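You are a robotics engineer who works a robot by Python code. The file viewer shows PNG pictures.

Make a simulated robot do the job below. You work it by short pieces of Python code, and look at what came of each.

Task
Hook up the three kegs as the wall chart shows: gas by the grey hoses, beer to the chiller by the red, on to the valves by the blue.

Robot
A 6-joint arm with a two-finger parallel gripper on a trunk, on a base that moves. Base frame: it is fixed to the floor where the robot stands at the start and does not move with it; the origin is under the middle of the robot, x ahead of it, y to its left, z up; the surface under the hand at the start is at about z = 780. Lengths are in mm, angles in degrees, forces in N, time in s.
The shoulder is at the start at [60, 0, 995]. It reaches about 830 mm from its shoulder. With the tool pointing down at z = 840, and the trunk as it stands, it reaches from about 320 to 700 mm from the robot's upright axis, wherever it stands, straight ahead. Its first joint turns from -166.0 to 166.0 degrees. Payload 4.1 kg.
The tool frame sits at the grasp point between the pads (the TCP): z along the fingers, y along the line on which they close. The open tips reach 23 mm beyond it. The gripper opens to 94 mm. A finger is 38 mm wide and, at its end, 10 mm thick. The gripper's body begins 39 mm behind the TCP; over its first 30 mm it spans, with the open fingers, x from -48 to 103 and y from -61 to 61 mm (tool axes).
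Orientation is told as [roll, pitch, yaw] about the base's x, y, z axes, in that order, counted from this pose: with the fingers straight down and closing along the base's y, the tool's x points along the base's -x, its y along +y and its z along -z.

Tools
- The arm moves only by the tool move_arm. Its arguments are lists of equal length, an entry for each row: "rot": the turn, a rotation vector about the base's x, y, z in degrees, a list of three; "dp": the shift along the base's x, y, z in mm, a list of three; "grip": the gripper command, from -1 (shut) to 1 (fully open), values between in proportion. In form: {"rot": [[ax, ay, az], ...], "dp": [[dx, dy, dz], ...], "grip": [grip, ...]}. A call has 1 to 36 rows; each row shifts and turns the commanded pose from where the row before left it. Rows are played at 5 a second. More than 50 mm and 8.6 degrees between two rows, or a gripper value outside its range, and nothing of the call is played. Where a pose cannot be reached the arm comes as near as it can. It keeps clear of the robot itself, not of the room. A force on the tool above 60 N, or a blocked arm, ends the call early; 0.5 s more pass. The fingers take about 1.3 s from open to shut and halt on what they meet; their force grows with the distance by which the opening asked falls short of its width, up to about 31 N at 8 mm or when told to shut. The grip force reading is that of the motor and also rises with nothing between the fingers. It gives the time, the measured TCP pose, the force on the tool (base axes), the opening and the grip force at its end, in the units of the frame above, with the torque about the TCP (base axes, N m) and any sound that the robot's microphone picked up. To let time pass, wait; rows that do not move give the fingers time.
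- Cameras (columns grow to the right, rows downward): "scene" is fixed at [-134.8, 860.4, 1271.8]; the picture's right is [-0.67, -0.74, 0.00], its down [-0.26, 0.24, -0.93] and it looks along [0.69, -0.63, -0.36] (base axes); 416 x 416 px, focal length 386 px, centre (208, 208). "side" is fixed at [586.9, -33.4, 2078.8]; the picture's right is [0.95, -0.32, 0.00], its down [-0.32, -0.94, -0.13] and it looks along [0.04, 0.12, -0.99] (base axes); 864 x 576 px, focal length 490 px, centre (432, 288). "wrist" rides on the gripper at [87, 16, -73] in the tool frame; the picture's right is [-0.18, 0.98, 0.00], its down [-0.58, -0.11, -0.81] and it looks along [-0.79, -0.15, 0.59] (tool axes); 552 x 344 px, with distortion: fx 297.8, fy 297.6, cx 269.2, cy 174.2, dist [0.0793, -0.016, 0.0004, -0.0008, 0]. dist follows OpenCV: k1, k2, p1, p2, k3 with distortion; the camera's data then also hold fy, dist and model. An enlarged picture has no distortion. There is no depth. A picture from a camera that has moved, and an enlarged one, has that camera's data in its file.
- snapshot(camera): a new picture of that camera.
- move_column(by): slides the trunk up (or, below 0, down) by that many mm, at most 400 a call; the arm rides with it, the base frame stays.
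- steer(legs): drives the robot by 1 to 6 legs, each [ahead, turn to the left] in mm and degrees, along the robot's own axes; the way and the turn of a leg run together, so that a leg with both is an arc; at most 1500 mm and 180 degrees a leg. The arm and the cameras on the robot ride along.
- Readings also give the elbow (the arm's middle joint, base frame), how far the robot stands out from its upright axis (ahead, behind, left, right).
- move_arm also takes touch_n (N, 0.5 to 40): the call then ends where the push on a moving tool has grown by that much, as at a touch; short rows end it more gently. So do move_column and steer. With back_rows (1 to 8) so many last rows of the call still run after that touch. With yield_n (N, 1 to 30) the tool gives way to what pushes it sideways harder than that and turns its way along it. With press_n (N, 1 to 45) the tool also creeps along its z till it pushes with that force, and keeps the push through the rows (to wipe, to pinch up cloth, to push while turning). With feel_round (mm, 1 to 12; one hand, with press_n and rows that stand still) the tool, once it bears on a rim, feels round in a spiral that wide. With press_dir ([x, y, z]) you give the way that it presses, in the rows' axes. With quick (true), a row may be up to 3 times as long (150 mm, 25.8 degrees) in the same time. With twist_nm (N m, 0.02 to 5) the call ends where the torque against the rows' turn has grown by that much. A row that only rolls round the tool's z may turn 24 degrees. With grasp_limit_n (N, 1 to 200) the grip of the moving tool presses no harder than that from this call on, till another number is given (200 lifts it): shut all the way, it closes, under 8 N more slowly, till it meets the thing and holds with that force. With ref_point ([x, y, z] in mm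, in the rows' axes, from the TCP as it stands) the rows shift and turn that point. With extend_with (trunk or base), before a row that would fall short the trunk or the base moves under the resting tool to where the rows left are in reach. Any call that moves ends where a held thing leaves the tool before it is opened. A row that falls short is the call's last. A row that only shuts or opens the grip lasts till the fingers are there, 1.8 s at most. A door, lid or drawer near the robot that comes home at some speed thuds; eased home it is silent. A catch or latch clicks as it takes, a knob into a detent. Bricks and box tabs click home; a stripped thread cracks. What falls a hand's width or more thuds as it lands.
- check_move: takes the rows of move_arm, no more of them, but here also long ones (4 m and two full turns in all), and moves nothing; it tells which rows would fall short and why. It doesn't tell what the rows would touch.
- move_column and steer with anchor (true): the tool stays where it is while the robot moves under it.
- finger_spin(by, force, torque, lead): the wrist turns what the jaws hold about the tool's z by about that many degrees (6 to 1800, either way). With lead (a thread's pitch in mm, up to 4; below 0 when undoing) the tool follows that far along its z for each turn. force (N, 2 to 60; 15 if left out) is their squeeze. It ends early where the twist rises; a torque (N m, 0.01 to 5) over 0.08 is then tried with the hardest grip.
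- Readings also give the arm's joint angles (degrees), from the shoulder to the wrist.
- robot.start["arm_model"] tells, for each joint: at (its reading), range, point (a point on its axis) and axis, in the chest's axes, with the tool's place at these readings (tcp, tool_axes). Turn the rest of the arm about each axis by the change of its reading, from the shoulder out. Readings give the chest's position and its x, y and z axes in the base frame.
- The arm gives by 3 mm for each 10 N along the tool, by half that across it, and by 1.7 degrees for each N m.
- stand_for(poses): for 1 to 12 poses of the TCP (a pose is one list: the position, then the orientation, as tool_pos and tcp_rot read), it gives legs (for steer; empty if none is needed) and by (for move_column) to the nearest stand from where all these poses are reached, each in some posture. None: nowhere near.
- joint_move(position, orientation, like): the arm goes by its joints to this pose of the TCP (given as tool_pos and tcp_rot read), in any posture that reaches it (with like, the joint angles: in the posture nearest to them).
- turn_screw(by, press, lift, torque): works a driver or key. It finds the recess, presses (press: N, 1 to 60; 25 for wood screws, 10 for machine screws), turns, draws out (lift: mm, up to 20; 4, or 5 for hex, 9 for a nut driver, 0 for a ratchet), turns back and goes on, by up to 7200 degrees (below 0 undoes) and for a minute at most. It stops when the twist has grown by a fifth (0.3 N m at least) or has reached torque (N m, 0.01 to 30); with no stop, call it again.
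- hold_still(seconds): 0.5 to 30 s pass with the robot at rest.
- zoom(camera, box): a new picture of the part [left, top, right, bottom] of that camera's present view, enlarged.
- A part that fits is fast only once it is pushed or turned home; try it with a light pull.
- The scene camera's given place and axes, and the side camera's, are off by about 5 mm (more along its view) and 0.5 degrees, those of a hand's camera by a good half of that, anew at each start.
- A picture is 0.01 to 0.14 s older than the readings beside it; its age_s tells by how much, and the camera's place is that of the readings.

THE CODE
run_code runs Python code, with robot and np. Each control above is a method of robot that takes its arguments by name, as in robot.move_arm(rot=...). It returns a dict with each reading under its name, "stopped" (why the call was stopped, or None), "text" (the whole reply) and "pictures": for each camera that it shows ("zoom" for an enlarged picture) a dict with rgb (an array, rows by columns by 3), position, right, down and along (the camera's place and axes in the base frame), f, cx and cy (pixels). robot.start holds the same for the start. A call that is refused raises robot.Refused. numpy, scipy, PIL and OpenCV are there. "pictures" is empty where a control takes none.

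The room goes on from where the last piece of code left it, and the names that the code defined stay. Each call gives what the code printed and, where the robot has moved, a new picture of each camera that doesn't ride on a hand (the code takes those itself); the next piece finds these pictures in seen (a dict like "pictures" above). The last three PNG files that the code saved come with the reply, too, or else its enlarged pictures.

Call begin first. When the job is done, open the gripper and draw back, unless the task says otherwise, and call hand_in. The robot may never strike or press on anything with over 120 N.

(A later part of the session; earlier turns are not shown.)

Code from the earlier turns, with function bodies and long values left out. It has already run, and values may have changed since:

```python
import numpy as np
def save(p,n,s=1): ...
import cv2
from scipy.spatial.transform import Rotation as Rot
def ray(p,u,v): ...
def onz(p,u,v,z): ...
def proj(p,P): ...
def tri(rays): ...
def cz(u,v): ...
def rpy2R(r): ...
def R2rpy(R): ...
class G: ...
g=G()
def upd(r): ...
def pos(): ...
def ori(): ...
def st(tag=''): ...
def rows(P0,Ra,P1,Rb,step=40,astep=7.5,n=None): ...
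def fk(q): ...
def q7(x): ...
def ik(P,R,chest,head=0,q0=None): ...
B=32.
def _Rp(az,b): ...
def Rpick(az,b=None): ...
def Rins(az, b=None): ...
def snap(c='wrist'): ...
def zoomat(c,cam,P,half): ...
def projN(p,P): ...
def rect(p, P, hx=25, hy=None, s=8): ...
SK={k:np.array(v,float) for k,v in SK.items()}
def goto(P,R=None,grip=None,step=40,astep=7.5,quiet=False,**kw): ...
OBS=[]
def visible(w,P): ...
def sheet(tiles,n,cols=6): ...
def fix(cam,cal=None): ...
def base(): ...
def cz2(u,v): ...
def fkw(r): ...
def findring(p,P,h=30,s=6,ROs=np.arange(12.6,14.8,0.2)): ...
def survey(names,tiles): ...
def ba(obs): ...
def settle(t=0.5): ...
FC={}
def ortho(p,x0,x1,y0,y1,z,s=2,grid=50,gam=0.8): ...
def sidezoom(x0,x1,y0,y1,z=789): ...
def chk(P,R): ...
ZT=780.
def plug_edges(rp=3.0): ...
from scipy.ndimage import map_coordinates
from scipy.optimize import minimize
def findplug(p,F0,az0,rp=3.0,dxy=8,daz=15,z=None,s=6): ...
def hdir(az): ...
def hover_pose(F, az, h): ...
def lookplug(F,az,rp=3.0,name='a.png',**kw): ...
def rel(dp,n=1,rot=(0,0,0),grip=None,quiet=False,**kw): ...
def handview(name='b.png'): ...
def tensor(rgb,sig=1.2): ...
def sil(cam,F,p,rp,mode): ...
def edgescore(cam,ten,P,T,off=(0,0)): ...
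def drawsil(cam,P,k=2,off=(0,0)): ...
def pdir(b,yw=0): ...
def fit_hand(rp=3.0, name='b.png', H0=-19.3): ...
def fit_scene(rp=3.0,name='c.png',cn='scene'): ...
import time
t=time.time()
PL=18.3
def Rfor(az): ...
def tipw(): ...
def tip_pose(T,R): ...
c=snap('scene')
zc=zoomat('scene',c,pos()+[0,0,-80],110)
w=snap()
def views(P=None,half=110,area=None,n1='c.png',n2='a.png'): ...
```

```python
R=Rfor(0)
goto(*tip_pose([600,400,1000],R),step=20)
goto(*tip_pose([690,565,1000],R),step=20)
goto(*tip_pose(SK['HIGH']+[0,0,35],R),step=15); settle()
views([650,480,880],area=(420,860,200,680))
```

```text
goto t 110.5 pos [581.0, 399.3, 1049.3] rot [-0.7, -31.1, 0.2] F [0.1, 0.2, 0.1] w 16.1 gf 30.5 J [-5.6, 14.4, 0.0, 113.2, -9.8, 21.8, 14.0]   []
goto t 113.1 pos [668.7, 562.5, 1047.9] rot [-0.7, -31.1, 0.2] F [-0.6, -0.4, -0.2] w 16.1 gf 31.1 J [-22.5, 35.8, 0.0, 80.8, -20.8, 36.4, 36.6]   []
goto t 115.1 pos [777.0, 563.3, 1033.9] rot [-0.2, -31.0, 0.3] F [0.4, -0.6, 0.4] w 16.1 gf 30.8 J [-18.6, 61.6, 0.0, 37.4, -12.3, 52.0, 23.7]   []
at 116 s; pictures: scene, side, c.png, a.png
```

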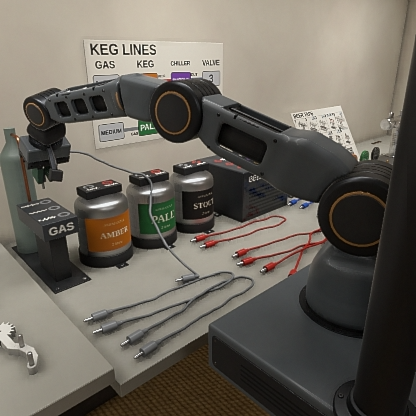

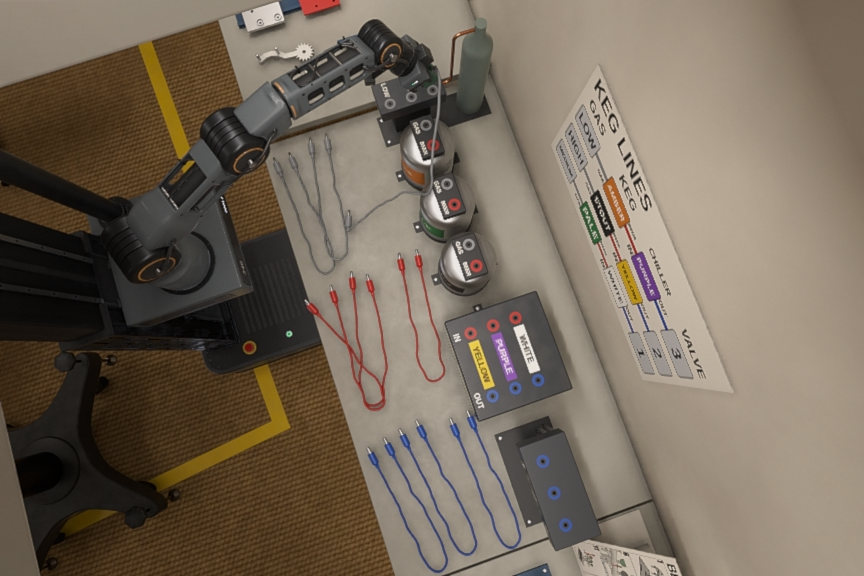

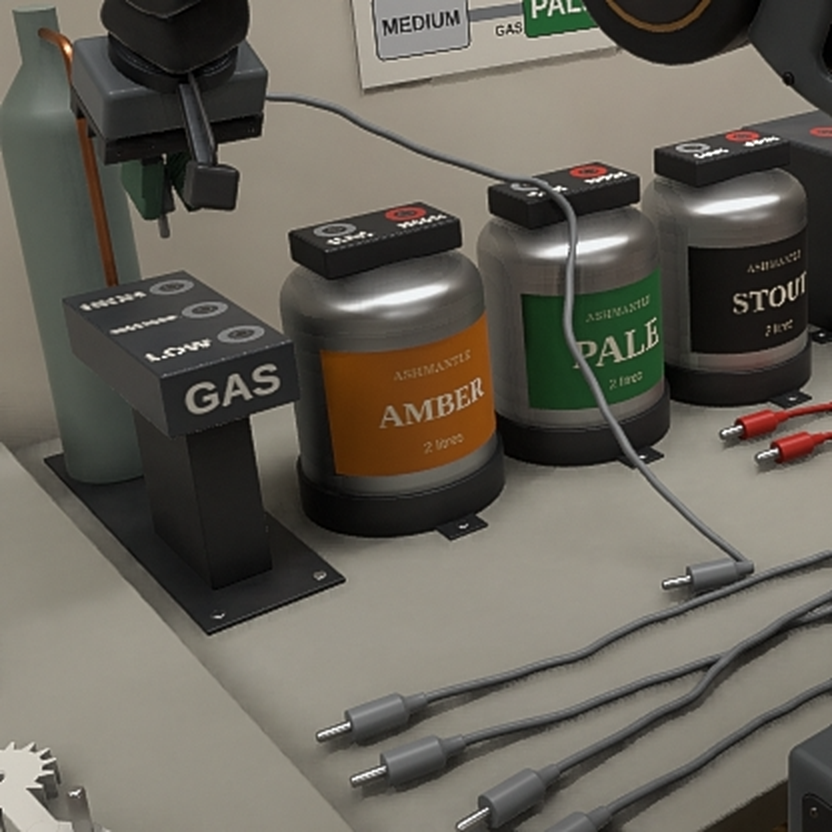

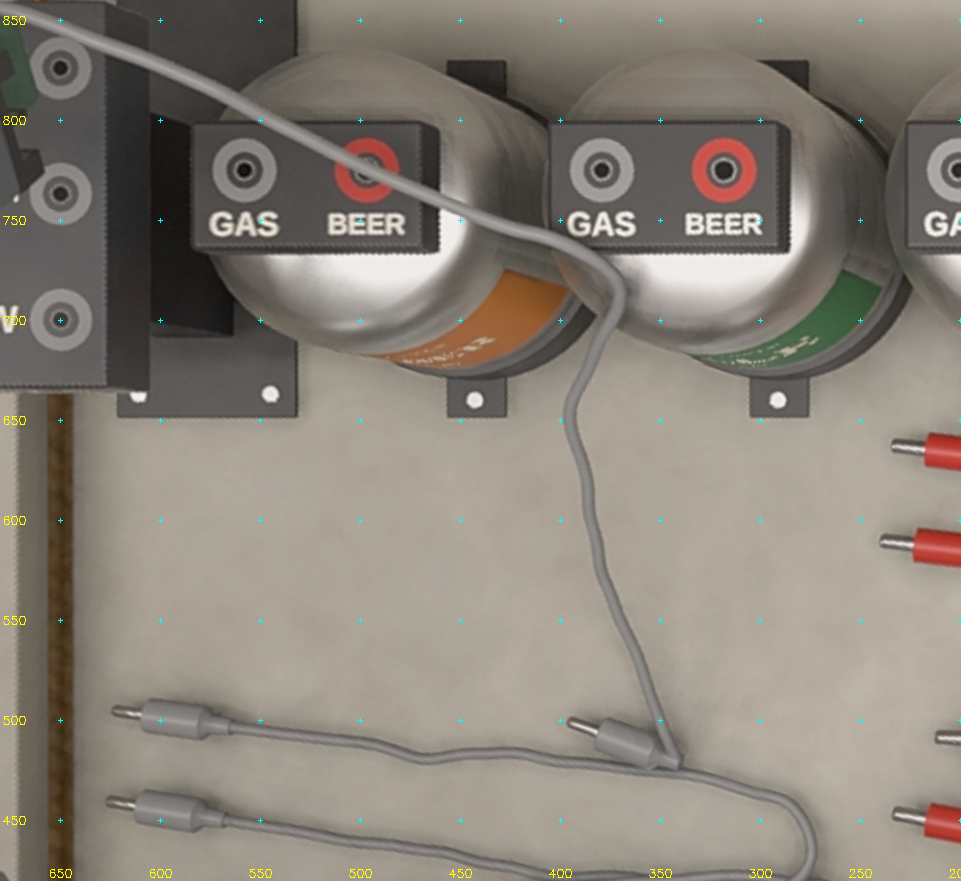

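```python
def align_view(k,name='a.png'):
    w=snap(); z=fix(zoomat('wrist',w,SK[k]+[0,0,8],70))
    Q,sc,im=findring(z,SK[k],ROs=[13.0,13.2,13.4])
    T=tipw(); 
    im2=drawsil(z,sil(z,pos()+ori()@g.Ft,ori()@g.pt,g.rp,'wrist')[0])
    for P,col in ((Q,(255,0,0)),([T[0],T[1],SK[k][2]],(0,255,255))):
        u,v=proj(z,P); cv2.drawMarker(im2,(int(2*u),int(2*v)),col,cv2.MARKER_CROSS,14,1)
    save(im2,name); print('ring',Q,round(sc,2),g.RO,'known',SK[k],'tip',T); return Q,sc
g.rp=3.0
R=Rfor(0)
goto(*tip_pose(SK['HIGH']+[0,0,5],R),step=8); settle(); st()
fit_hand(); fit_scene()
align_view('HIGH')
```

```text
goto t 116.8 pos [776.1, 562.4, 1003.6] rot [-0.3, -31.0, 0.3] F [0.4, -0.1, -0.3] w 16.0 gf 30.7 J [-18.6, 62.4, 0.0, 40.9, -13.1, 47.8, 24.9]   []
 t 117.3 pos [776.3, 562.5, 1003.3] rot [-0.3, -31.0, 0.3] F [-0.7, -0.5, -0.3] w 16.0 gf 31.1 J [-18.6, 62.5, 0.0, 40.8, -13.1, 47.8, 24.9]   []
hand fit [31.98, -1.63, -20.16, 25.46, 0.27] 0.568 tip_t [ 5.4 -1.4 55.6]
scene fit: offset mm [-1.1  0.7] b 30.9 0.75
ring [794.8 563.2 950. ] 0.73 13.4 known [796.3 564.6 950. ] tip [800.3 560.9 952.9]
at 117 s; pictures: scene, side, b.png, c.png, a.png
```

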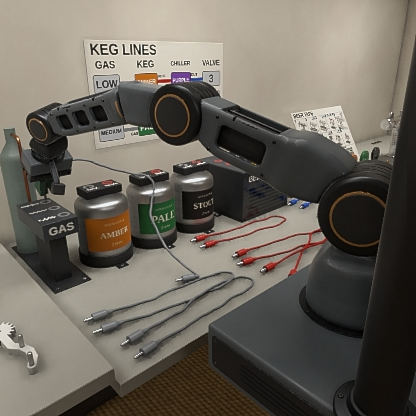

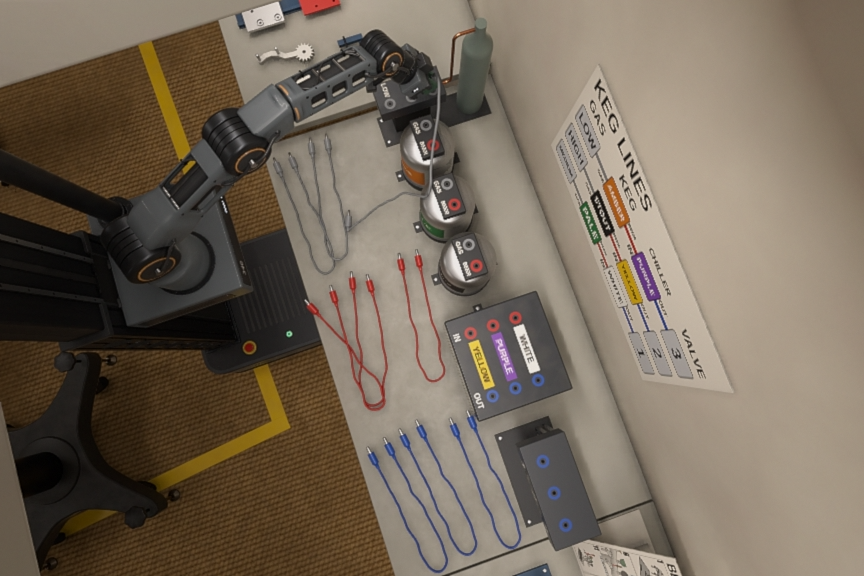

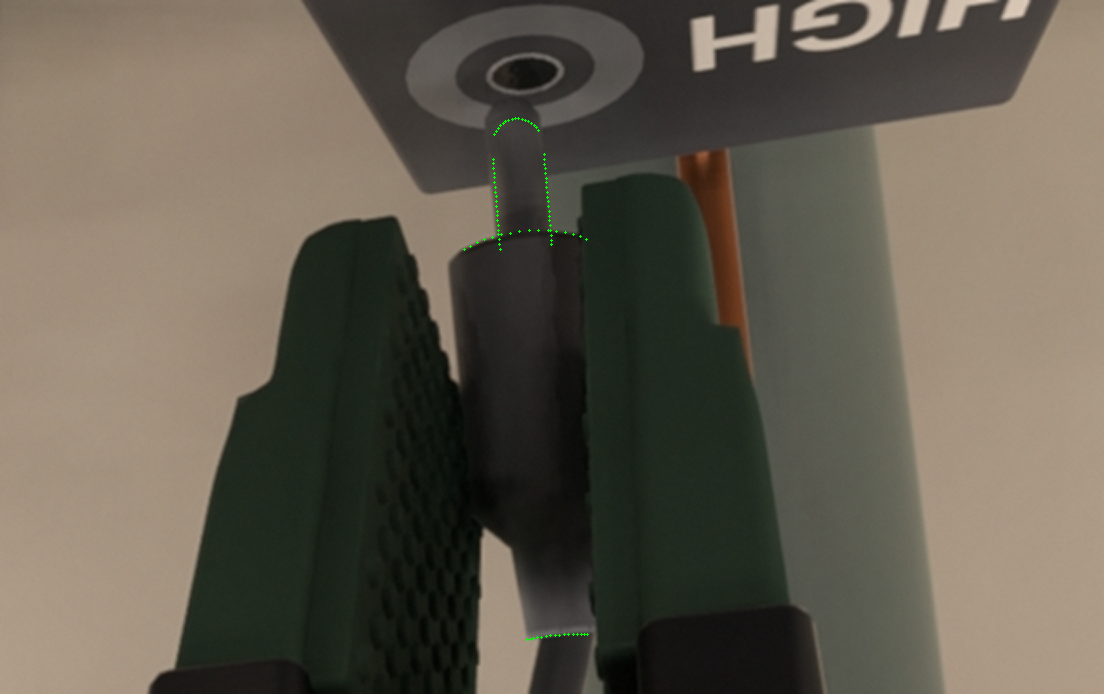

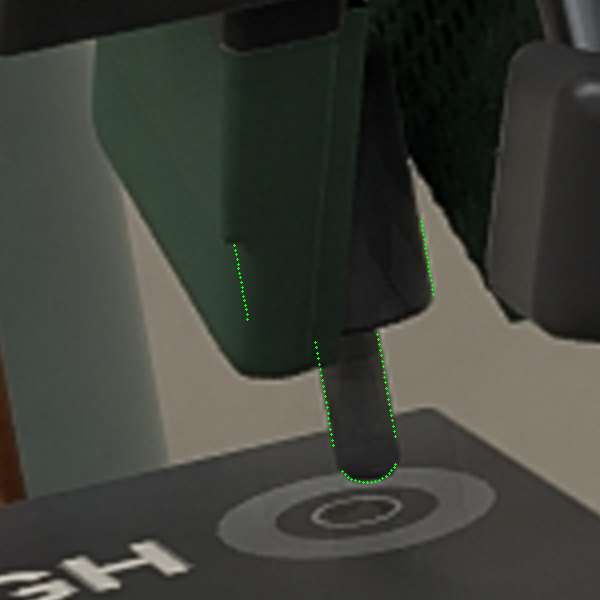

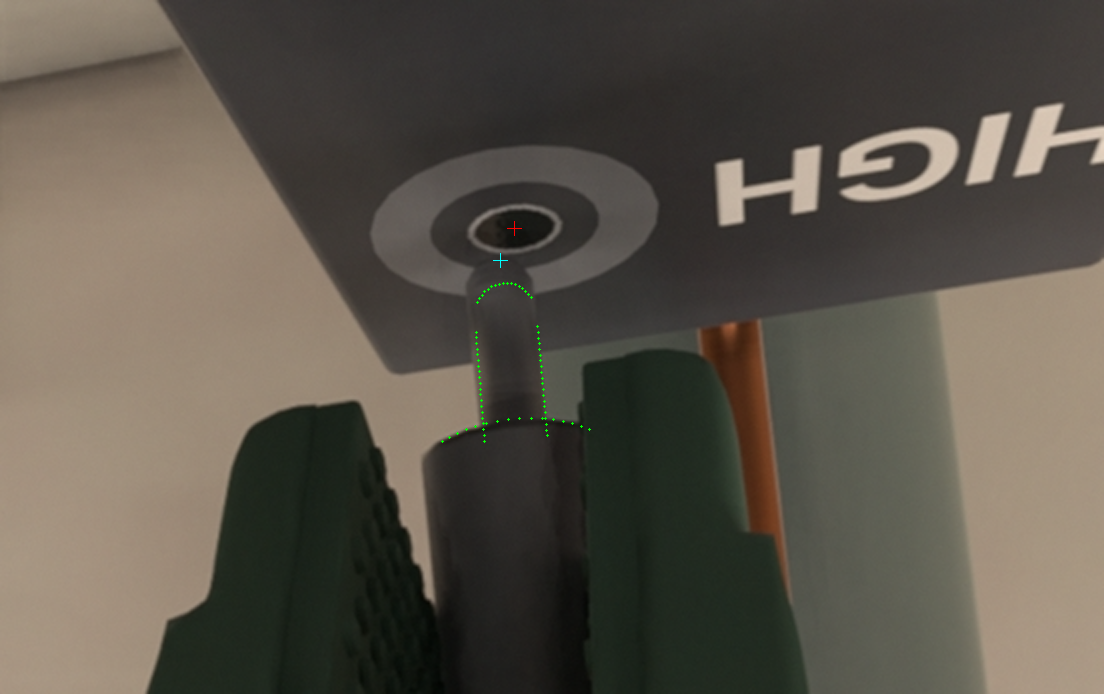

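```python
ts=[];Rs=[];seenv=set()
for o in OBS:
    if o['v'] in seenv: continue
    seenv.add(o['v']); c=o['cam']
    ts.append(o['R'].T@(c['position']-o['P'])); Rs.append(o['R'].T@np.c_[c['right'],c['down'],c['along']])
ts=np.array(ts); print(ts); 
Rm=Rot.from_matrix(np.array(Rs)).mean(); print(np.round((Rot.from_matrix(np.array(Rs))*Rm.inv()).as_rotvec(degrees=True),2).tolist())
for i in range(3):
    w=snap(); print(ori().T@(w['position']-pos()),w['position'])
    z=robot.zoom(camera='wrist',box=[200,20,400,150])['pictures']['zoom']; print('z',z['position'])
```

```text
[[ 87.3  16.9 -71.9]
 [ 87.9  15.1 -70.3]
 [ 87.3  17.4 -71.5]
 [ 87.6  15.1 -71.8]
 [ 87.3  16.8 -72. ]
 [ 85.3  14.8 -69.9]
 [ 87.5  16.1 -71.1]
 [ 87.   15.8 -70.6]
 [ 88.2  17.3 -71.2]
 [ 88.1  15.5 -73.6]
 [ 86.3  17.5 -72.3]
 [ 88.4  16.7 -71.8]
 [ 87.5  13.7 -71.1]
 [ 86.7  16.3 -71.8]
 [ 87.3  14.9 -72.3]]
[[0.08, 0.04, 0.08], [-0.0, -0.15, 0.02], [-0.09, 0.02, 0.07], [0.08, 0.07, -0.08], [0.08, -0.05, -0.01], [-0.01, -0.12, -0.15], [0.08, -0.03, 0.12], [0.01, 0.0, 0.05], [0.0, 0.12, 0.03], [-0.05, 0.03, -0.12], [0.03, -0.12, 0.18], [-0.11, -0.02, -0.1], [-0.0, 0.05, -0.02], [0.05, -0.04, 0.02], [-0.15, 0.18, -0.08]]
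[ 88.3  15.3 -71.7] [ 663.7  577.6 1019.2]
z [ 663.7  577.6 1019.2]
[ 88.3  15.3 -71.7] [ 663.7  577.6 1019.2]
z [ 663.7  577.6 1019.2]
[ 88.3  15.3 -71.7] [ 663.7  577.6 1019.2]
z [ 663.7  577.6 1019.2]
at 117 s; pictures: 295_zoom.png, 297_zoom.png, 299_zoom.png
```

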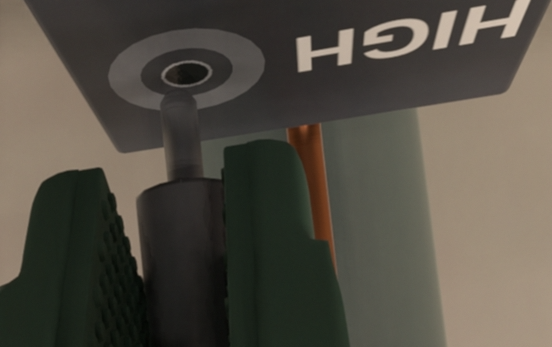

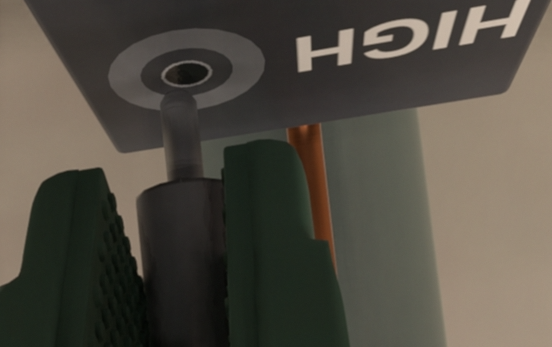

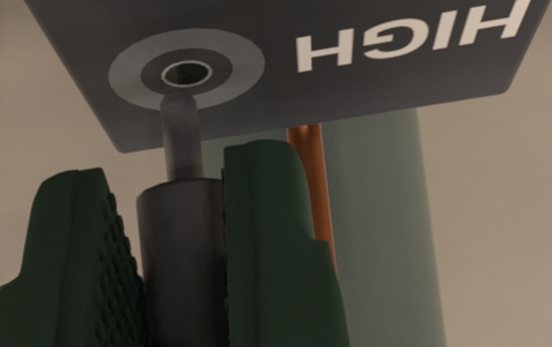

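```python
TC=ts.mean(0); RC=Rm.as_matrix()
def wfix(z):
    # averaged tool pose from tool reading and camera reading; camera rigidly tied to it
    Rc=np.c_[z['right'],z['down'],z['along']]
    Rr=Rot.from_matrix(np.array([ori(),Rc@RC.T])).mean().as_matrix()
    P0=0.5*(pos()+z['position']-Rr@TC)
    c=dict(z); c['position']=P0+Rr@TC; c['right'],c['down'],c['along']=(Rr@RC).T
    c=fix(c); c['P']=P0;c['R']=Rr; return c
def boost(z,gam=0.55):
    c=dict(z); c['rgb']=(255*(z['rgb']/255.)**gam).astype(np.uint8); return c
HBOX=[160,10,368,140]
def fit_hand(rp=None,name='b.png',H0=-19.3,store=True):
    rp=rp or g.rp
    z=boost(wfix(robot.zoom(camera='wrist',box=[140,30,400,192])['pictures']['zoom'])); P0,Rr=z['P'],z['R']
    up=np.array([np.cos(np.radians(B)),0,-np.sin(np.radians(B))])
    def model(x):
        p=pdir(x[3],x[4]); piv=9*pdir(B)+x[2]*up+[0,x[1],0]
        return piv+(x[0]-9)*p,p
    def cost(x,ten):
        Ft,pt=model(x); P,T=sil(z,P0+Rr@Ft,Rr@pt,rp,'wrist')
        return -edgescore(z,ten,P,T)+0.006*((x[2]-H0)/1.0)**2+0.003*((x[3]-B)/4)**2+0.002*(x[4]/1.5)**2+0.0003*x[1]**2
    t1=tensor(z['rgb'],2.0);t2=tensor(z['rgb'],1.0)
    cands=[np.array([l,y,H0,b,0]) for l in np.arange(27,37,.5) for y in np.arange(-1.5,1.6,.5) for b in (B-8,B-4,B,B+4,B+8)]
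    cs=np.array([cost(x,t1) for x in cands]); best=None
    for i in np.argsort(cs)[:4]:
        x=cands[i]
        for ten in (t1,t2):
            r=minimize(cost,x,args=(ten,),method='Nelder-Mead',options=dict(initial_simplex=np.vstack([x,x+np.diag([.3,.3,.5,1.5,.7])]),xatol=.02,fatol=1e-4)); x=r.x
        if best is None or r.fun<best[0]: best=(r.fun,x)
    x=best[1]; Ft,pt=model(x)
    if store: g.Ft,g.pt=Ft,pt; g.hx=x
    P,T=sil(z,P0+Rr@Ft,Rr@pt,rp,'wrist'); 
    if name: save(drawsil(z,P),name)
    print('hand fit',np.round(x,2).tolist(),round(-best[0],3),'tip_t',Ft+PL*pt)
def sil(cam,F,p,rp,mode):
    v=cam['position']-F; n=np.cross(p,v); n/=np.linalg.norm(n); m=np.cross(n,p)
    P=[];T=[]
    for s_ in np.arange(5,15,0.6):
        for sg in (1,-1): P.append(F+s_*p+sg*rp*n);T.append(p)
    Ct=F+(PL-rp)*p; vv=cam['position']-Ct; vv/=np.linalg.norm(vv); e=np.cross(vv,n); e*=np.sign(e@p)
    for a in np.radians(np.arange(-60,61,7.5)): P.append(Ct+rp*(np.cos(a)*e+np.sin(a)*n));T.append(-np.sin(a)*e+np.cos(a)*n)
    if mode=='wrist':
        for s_,r_,amax in ((-0.4,9,50),(-42.2,4.2,50)):
            for a in np.radians(np.linspace(-amax,amax,16)): P.append(F+s_*p+r_*(np.cos(a)*m+np.sin(a)*n));T.append(-np.sin(a)*m+np.cos(a)*n)
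        sg=-np.sign(n@cam['right'])
        for s_ in np.arange(-12,-2,0.7): P.append(F+s_*p+sg*9*n);T.append(p)
    else:
        for s_ in np.arange(-9,-.9,0.5):
            for sg in (1,-1): P.append(F+s_*p+sg*9*n);T.append(p)
    return np.array(P),np.array(T)
def align_view(k,name='a.png'):
    w=snap(); z=boost(wfix(zoomat('wrist',w,SK[k]+[0,0,8],70)))
    Q,sc,im=findring(z,SK[k],ROs=np.arange(12.7,13.8,.1))
    Fw=z['P']+z['R']@g.Ft; T=Fw+PL*z['R']@g.pt
    im2=drawsil(z,sil(z,Fw,z['R']@g.pt,g.rp,'wrist')[0])
    Q2=z['position']+(Q-z['position'])*RTRUE/g.RO
    for P,col in ((Q,(255,0,0)),([T[0],T[1],SK[k][2]],(0,255,255))):
        u,v=proj(z,P); cv2.drawMarker(im2,(int(2*u),int(2*v)),col,cv2.MARKER_CROSS,14,1)
    if name: save(im2,name)
    print('ring',Q,round(sc,2),round(g.RO,1),'by size',Q2,'known',SK[k],'tip',T); return Q,Q2,T,sc
RTRUE=13.15
fit_hand(); align_view('HIGH')
```

```text
hand fit [31.23, -0.04, -19.23, 33.28, -0.55] 0.606 tip_t [10.7 -0.4 51.7]
ring [795.1 563.5 950. ] 0.74 13.5 by size [791.6 563.9 951.8] known [796.3 564.6 950. ] tip [793.4 561.6 953.4]
at 117 s; pictures: b.png, a.png
```

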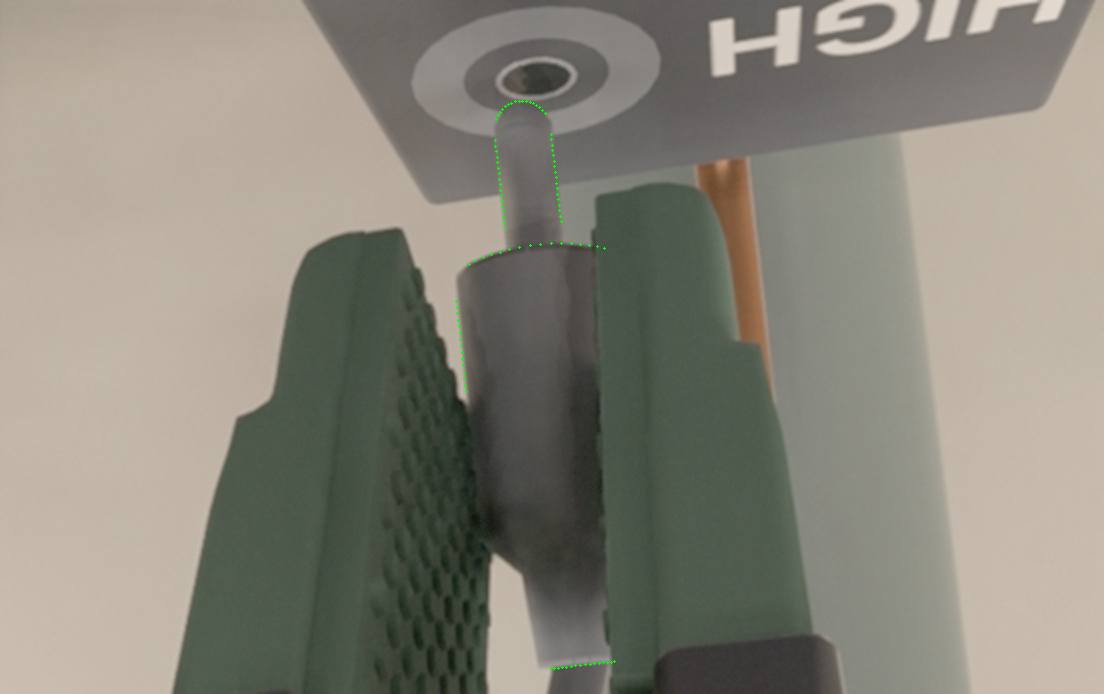

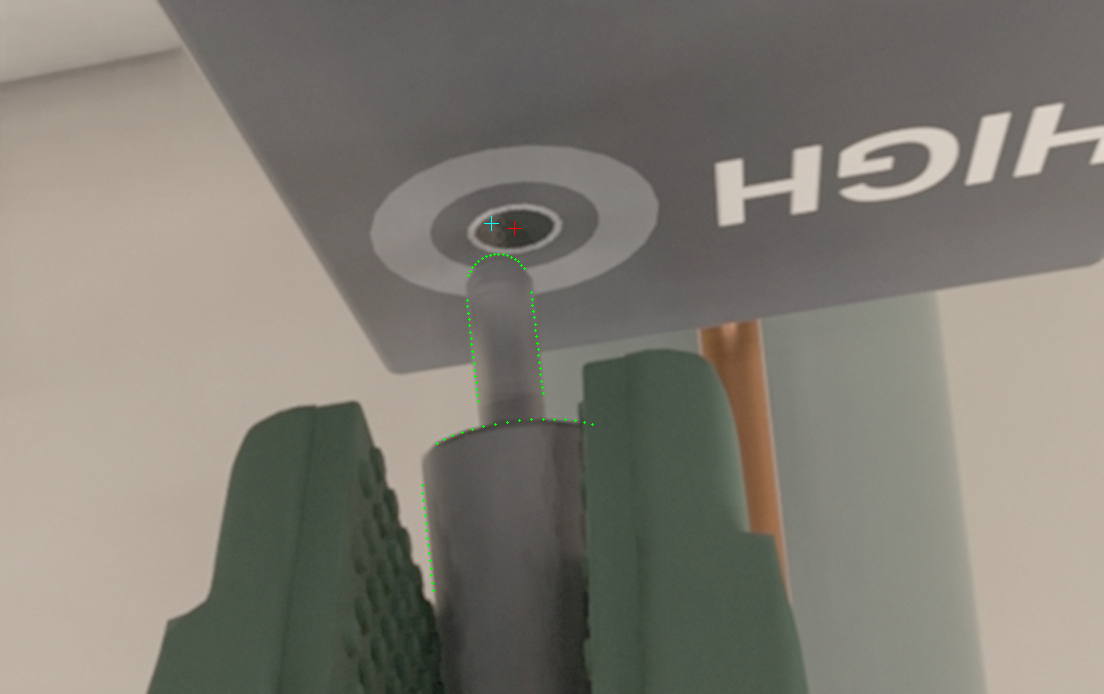

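```python
rel([0,2.0,0],n=2); settle(); align_view('HIGH')
for i in range(6):
    r=rel([0,0,-3],n=3,touch_n=5,quiet=True); r2=settle(0.5); print(i,tipw(),r2['wrist_force'],r2['wrist_torque'])
    if r['stopped']: break
c=snap('scene'); save(boost(zoomat('scene',c,SK['HIGH']+[0,0,15],35)),'c.png',2)
align_view('HIGH','b.png')
```

```text
rel t 117.8 pos [776.7, 564.3, 1004.1] rot [-0.3, -31.0, 0.3] F [-0.7, 0.0, -0.3] w 16.0 gf 31.2 J [-18.7, 62.7, 0.0, 40.5, -13.2, 47.9, 25.1]   []
ring [797.5 563.5 950. ] 0.73 13.6 by size [793.1 564.  952.4] known [796.3 564.6 950. ] tip [794.  563.3 954.2]
0 [794.5 562.7 948.7] [-0.8, -0.1, -0.4] [0.03, 0.03, 0.01]
1 [794.2 564.6 949.1] [-0.1, 0.1, -0.7] [0.0, -0.02, 0.0]
2 [793.9 564.6 945.8] [2.6, 0.4, 0.8] [0.07, -0.07, 0.0]
3 [794.5 564.3 943.6] [0.1, 1.7, 3.5] [0.08, -0.09, -0.01]
4 [793.8 563.5 940. ] [0.4, 2.3, 2.4] [0.16, -0.15, 0.07]
5 [794.8 563.6 938. ] [0.9, 2.1, 2.7] [0.08, -0.09, -0.01]
ring [796.5 564.1 950. ] 0.39 13.5 by size [793.1 564.6 951.4] known [796.3 564.6 950. ] tip [795.1 564.2 938.2]
at 127 s; pictures: scene, side, a.png, c.png, b.png
```

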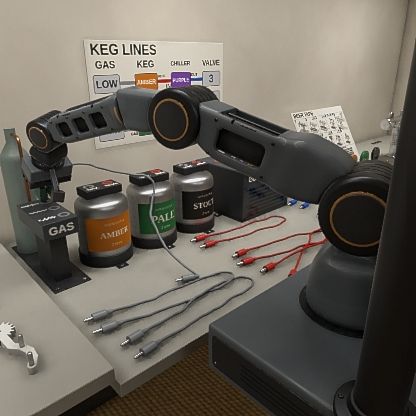

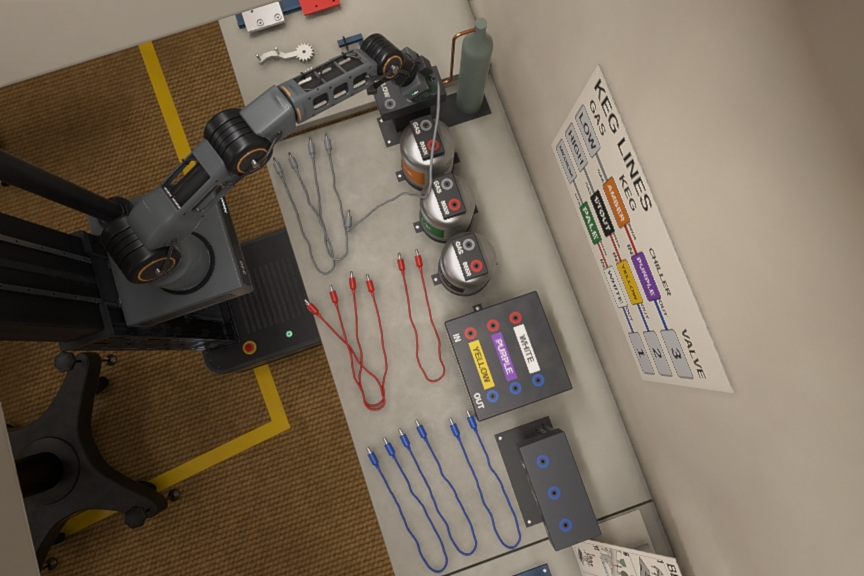

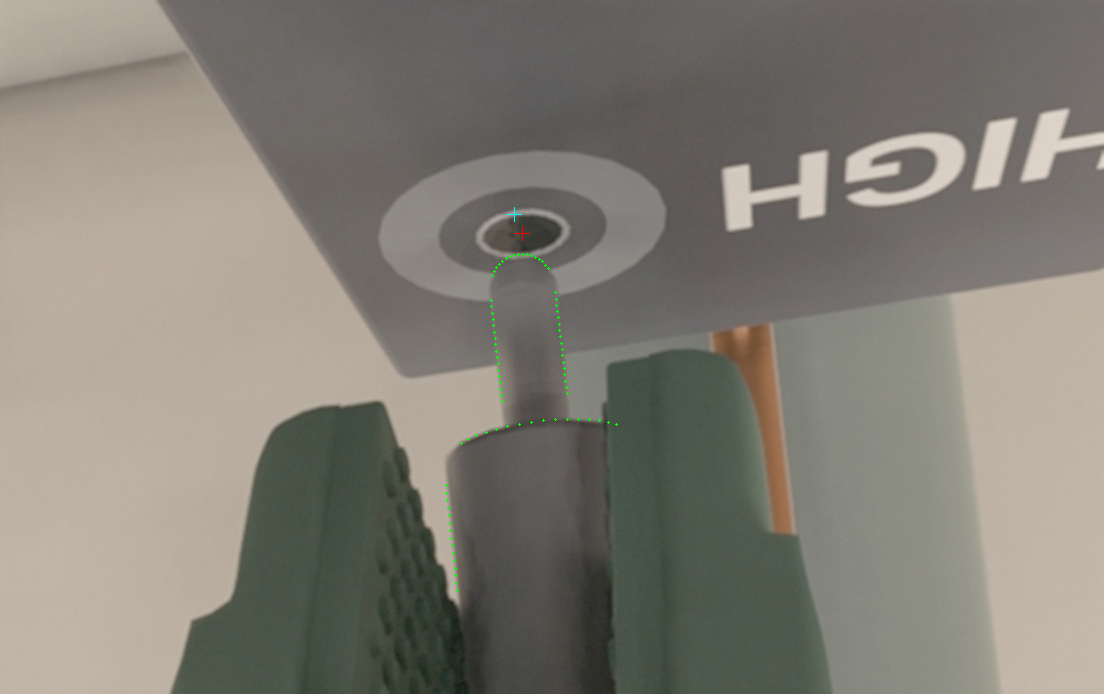

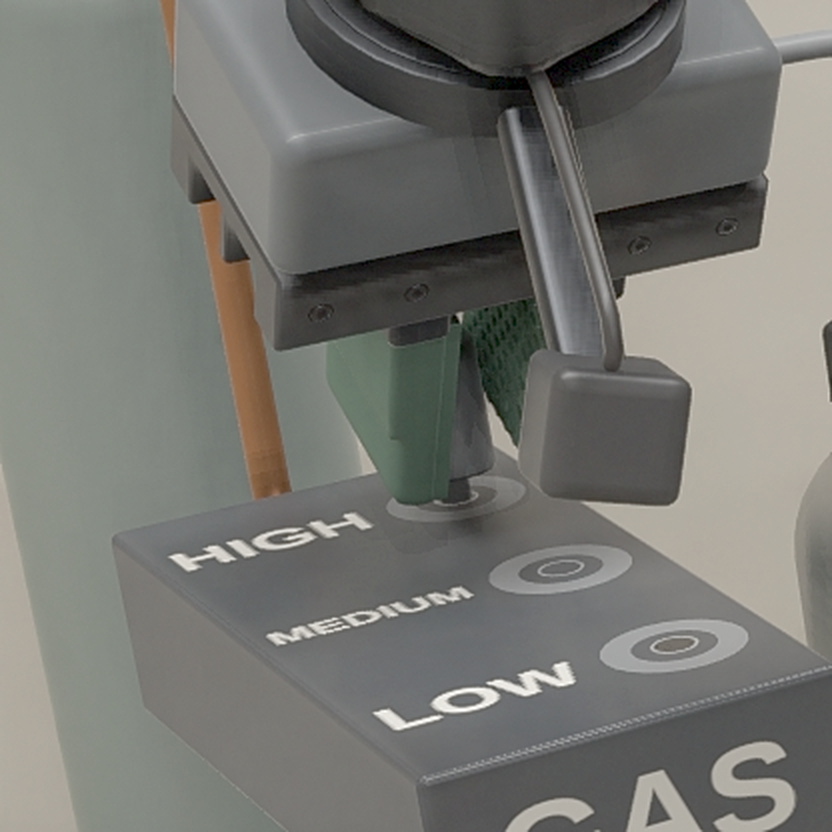

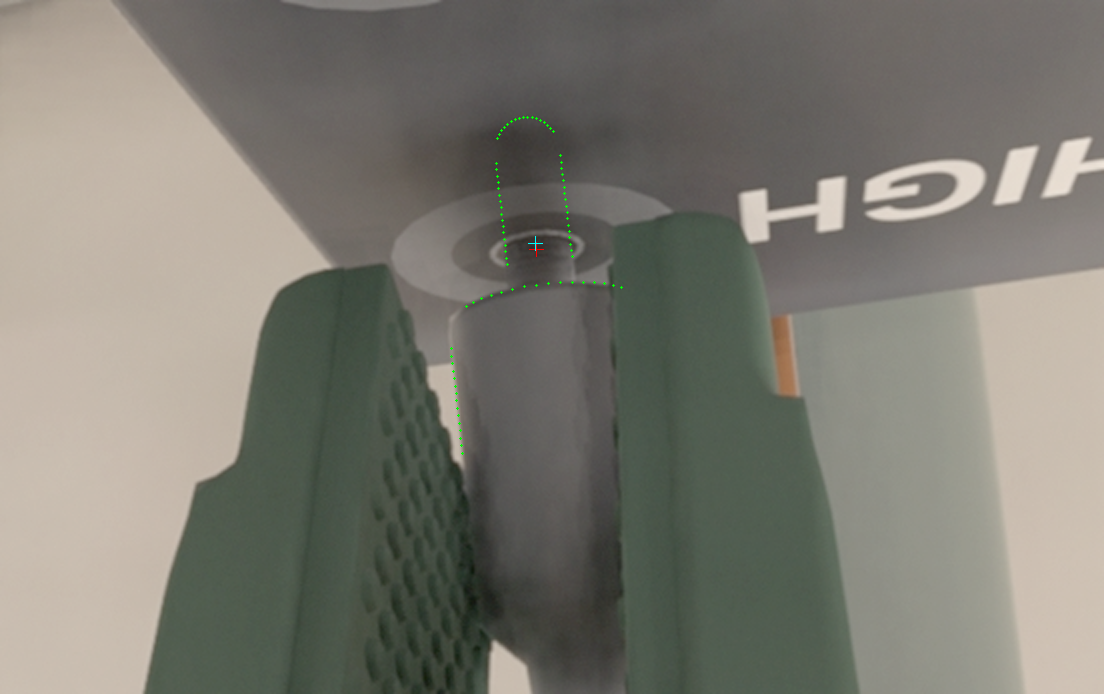

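```python
rel([0.3,0.6,0],quiet=True)
for i in range(10):
    r=rel([0,0,-1.3],n=2,quiet=True); r2=settle(0.5); print(i,tipw(),r2['wrist_force'],r2['wrist_torque'],[l for l in r2['text'].split('\n')[15:]])
    if r['stopped'] or r2['wrist_force'][2]>17: break
c=snap('scene'); save(boost(zoomat('scene',c,SK['HIGH']+[0,0,15],35)),'c.png',2)
align_view('HIGH','b.png')
```

```text
0 [796.3 564.9 937.3] [-0.8, 0.3, 6.5] [0.0, -0.1, 0.02] []
1 [794.6 564.3 936.7] [-0.9, 1.7, 7.4] [0.04, -0.11, -0.05] []
2 [794.6 564.3 936.4] [-0.6, 0.9, 8.7] [0.04, -0.14, -0.01] []
3 [794.9 565.3 935.5] [-1.3, 0.1, 11.0] [0.02, -0.16, -0.01] []
4 [794.8 565.2 935.2] [-2.3, 0.6, 11.4] [0.07, -0.1, 0.03] []
5 [794.5 563.9 935.5] [-2.3, 1.0, 13.0] [0.09, -0.21, 0.02] []
  !! heard: snap
6 [795.  564.3 932.3] [-2.2, 2.2, 9.8] [0.13, -0.11, 0.06] []
7 [795.  564.5 932.2] [-3.0, -2.1, 11.6] [0.0, -0.13, -0.04] []
8 [795.1 564.4 932.2] [-3.3, -0.4, 12.4] [0.01, -0.13, 0.0] []
9 [795.  564.4 932.1] [-1.9, 1.2, 15.1] [0.06, -0.25, -0.03] []
ring [789.  553.5 950. ] 0.17 12.7 by size [793.4 552.5 948.3] known [796.3 564.6 950. ] tip [794.7 564.5 931.6]
at 138 s; pictures: scene, side, c.png, b.png
```

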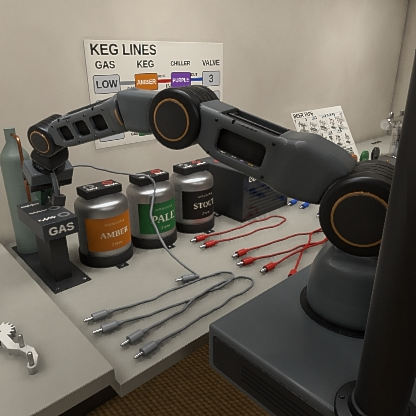

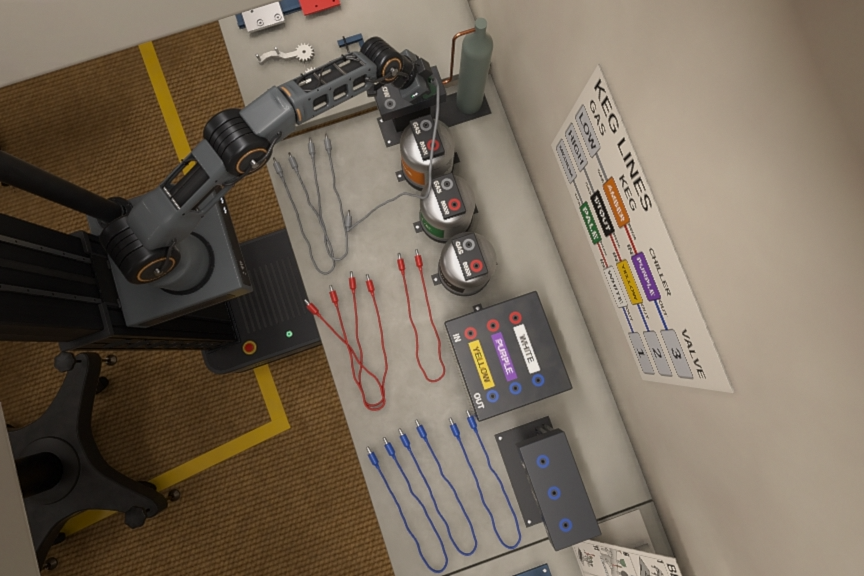

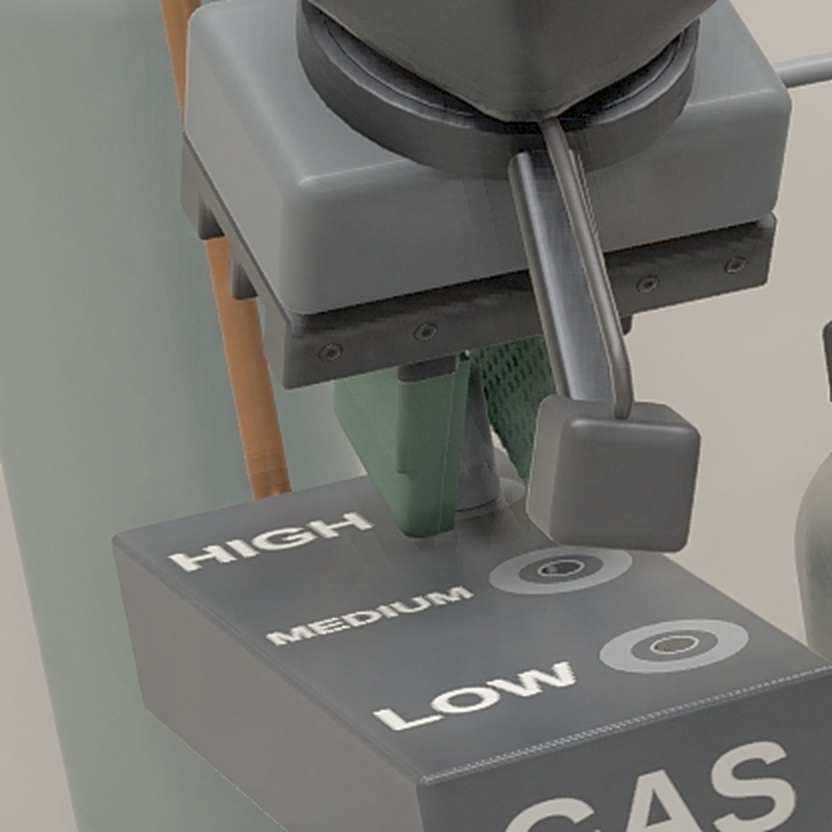

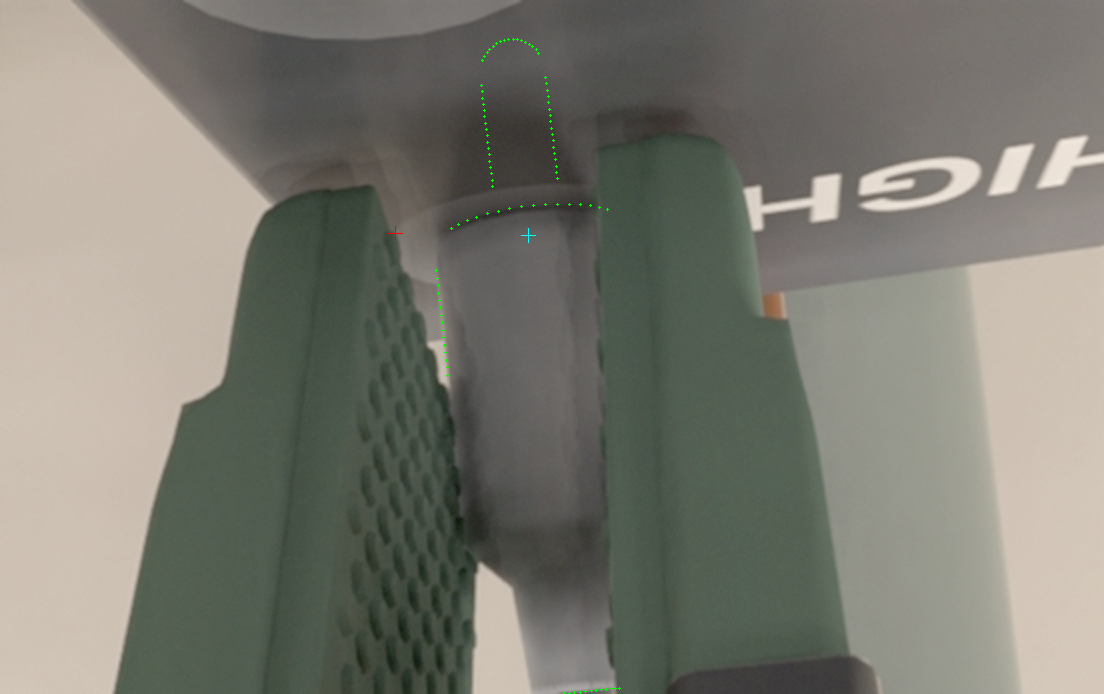

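```python
def unload(target=-2.0):
    for i in range(14):
        f=settle(0.5)['wrist_force'][2]
        if f<target+0.6: break
        rel([0,0,float(np.clip((f-target)/2.2,0.8,3.5))],n=2,quiet=True)
    print('pull',g.r['wrist_force'],'tip',tipw())
    return f
unload(-3)
rel([0,0,-1.5],quiet=True); settle(); st()
rel([0,0,0],grip=-0.3); 
R=ori(); rel(-30*R[:,2]+[-10,0,0],n=4); rel([-70,0,50],n=4); settle()
views([700,450,900],half=100,area=(420,860,200,680))
c=snap('scene'); save(boost(zoomat('scene',c,SK['HIGH']+[0,0,15],35)),'b.png',2)
```

```text
pull [-1.4, 0.0, -4.9] tip [794.9 564.5 932.3]
 t 143.2 pos [777.4, 565.3, 982.1] rot [-0.4, -31.0, 0.0] F [-1.6, -0.9, -2.9] w 15.8 gf 31.2 J [-18.8, 64.4, 0.0, 40.9, -14.0, 46.2, 26.4]   []
rel t 145.2 pos [778.4, 563.8, 981.7] rot [-0.4, -31.0, 0.0] F [-0.7, 0.4, -0.2] w 33.0 gf 0.1 J [-18.8, 64.5, 0.0, 40.7, -14.0, 46.3, 26.3]   []
rel t 146.5 pos [752.5, 565.8, 1006.4] rot [-0.4, -31.0, 0.0] F [0.8, 0.2, -0.4] w 33.0 gf 0.0 J [-19.6, 55.3, 0.0, 53.7, -15.5, 42.9, 28.7]   []
rel t 147.8 pos [682.4, 563.9, 1055.4] rot [-0.4, -31.0, 0.0] F [0.4, 0.0, 0.1] w 33.0 gf 0.1 J [-22.2, 37.4, 0.0, 76.3, -18.8, 39.0, 34.4]   []
at 148 s; pictures: scene, side, c.png, a.png, b.png
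```

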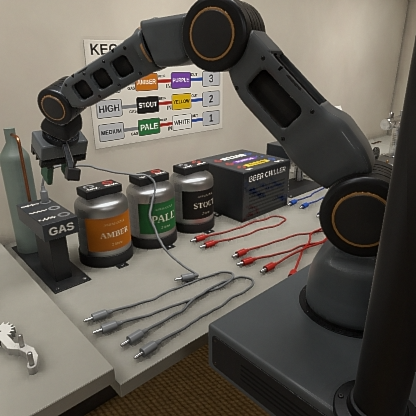

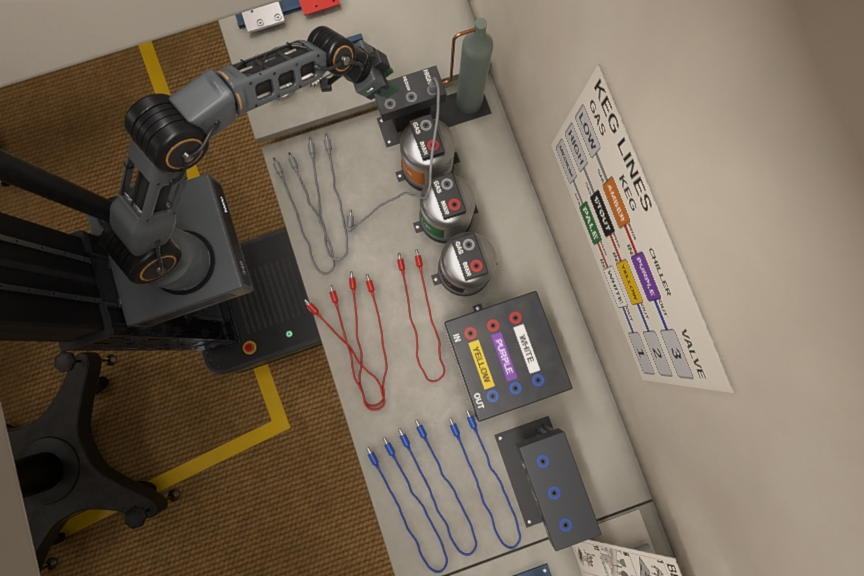

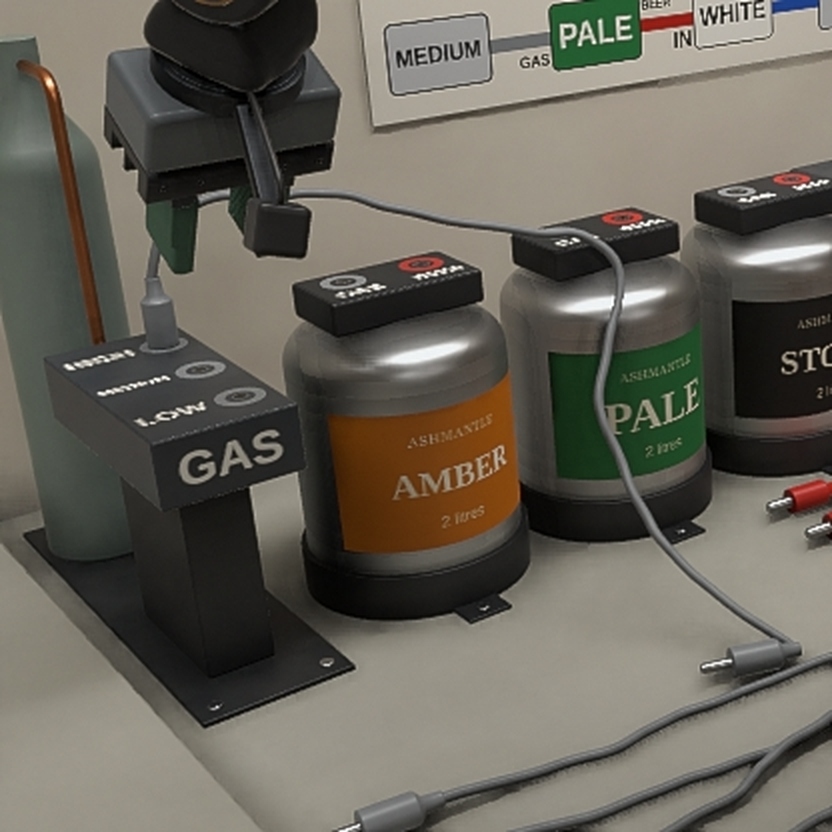

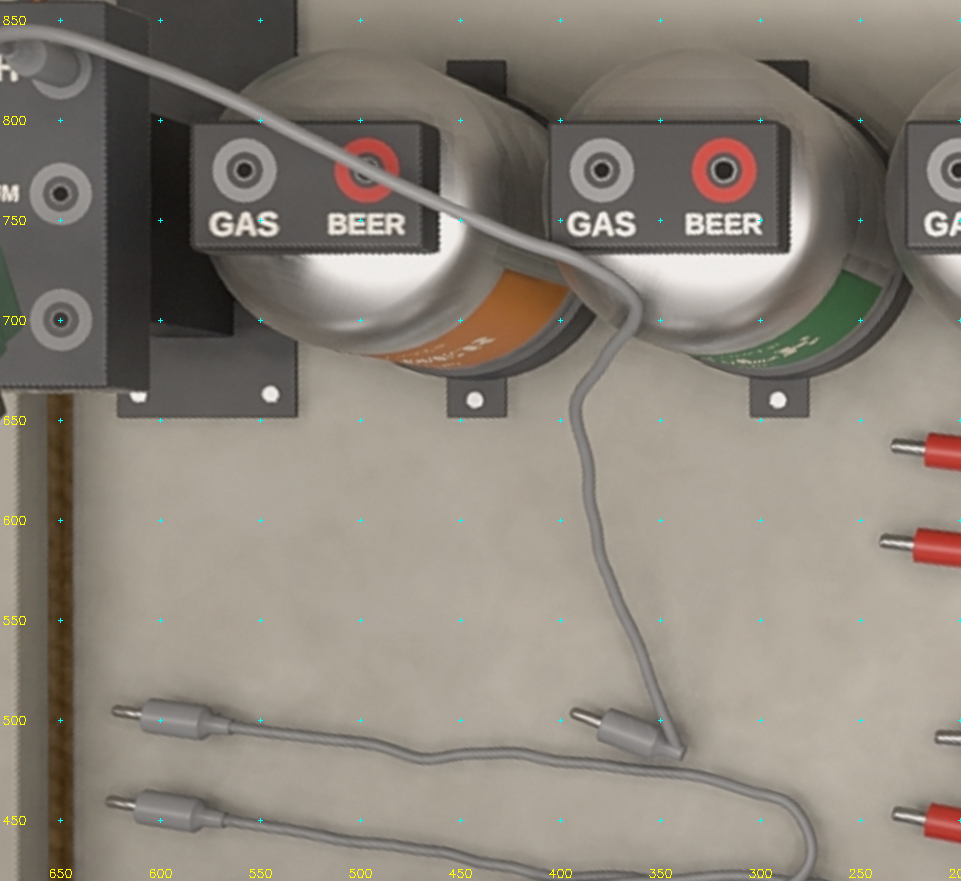

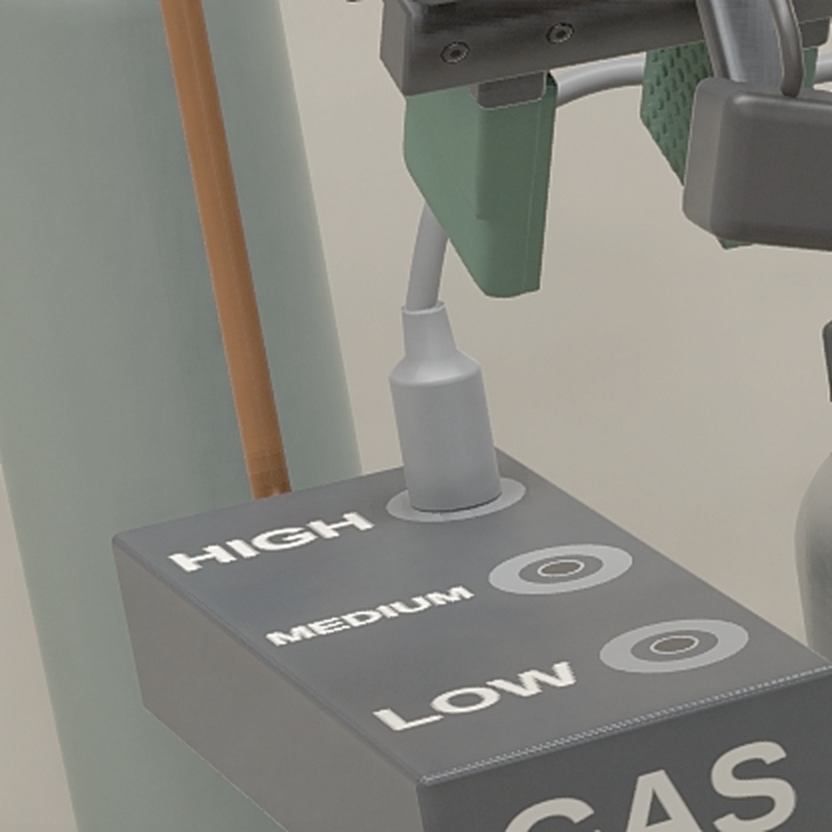

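```python
def hover_pose(F,az,h,b=None,extra=0.0):
    b=b or B; br=np.radians(b)
    lead=19*np.sin(br)+23*np.cos(br)+3.0+extra
    P=F-lead*hdir(az); P[2]=ZT+max(19*np.cos(br),-19*np.cos(br))+23*np.sin(br)+h
    return P,Rpick(az,b)
def findplug_side(F,az,rp=3.0,name='b.png',**kw):
    zs=sidezoom(F[0]-60,F[0]+60,F[1]-60,F[1]+60); F,az,sc,im=findplug(zs,F,az,rp,**kw); 
    if name: save(im,name)
    print('side plug',F,round(az,1),round(sc,2)); return F,az
F,az=findplug_side([499,379],67)
goto([560,520,1060],rpy2R([0,0,-30]),step=25)
goto([480,430,960],Rpick(az,60),step=25,grip=0.3); settle()
w=snap(); save(w,'a.png',2)
c=snap('scene'); save(boost(zoomat('scene',c,F+[0,0,20],40),.8),'c.png',2)
```

```text
side plug [498.7 379.2 789. ] 69.1 0.58
goto t 149.9 pos [558.9, 520.8, 1060.3] rot [0.2, 0.1, -30.2] F [-0.4, 0.4, 0.3] w 33.0 gf 0.1 J [-18.7, 27.2, 0.0, 87.6, 0.2, 65.2, 49.1]   []
goto t 152.8 pos [479.4, 428.2, 959.9] rot [0.0, 30.3, -110.5] F [-0.4, -0.3, -0.6] w 61.3 gf 0.2 J [2.5, 19.1, 0.0, 126.1, 52.7, 37.0, 64.5]   []
at 153 s; pictures: scene, side, b.png, a.png, c.png
```

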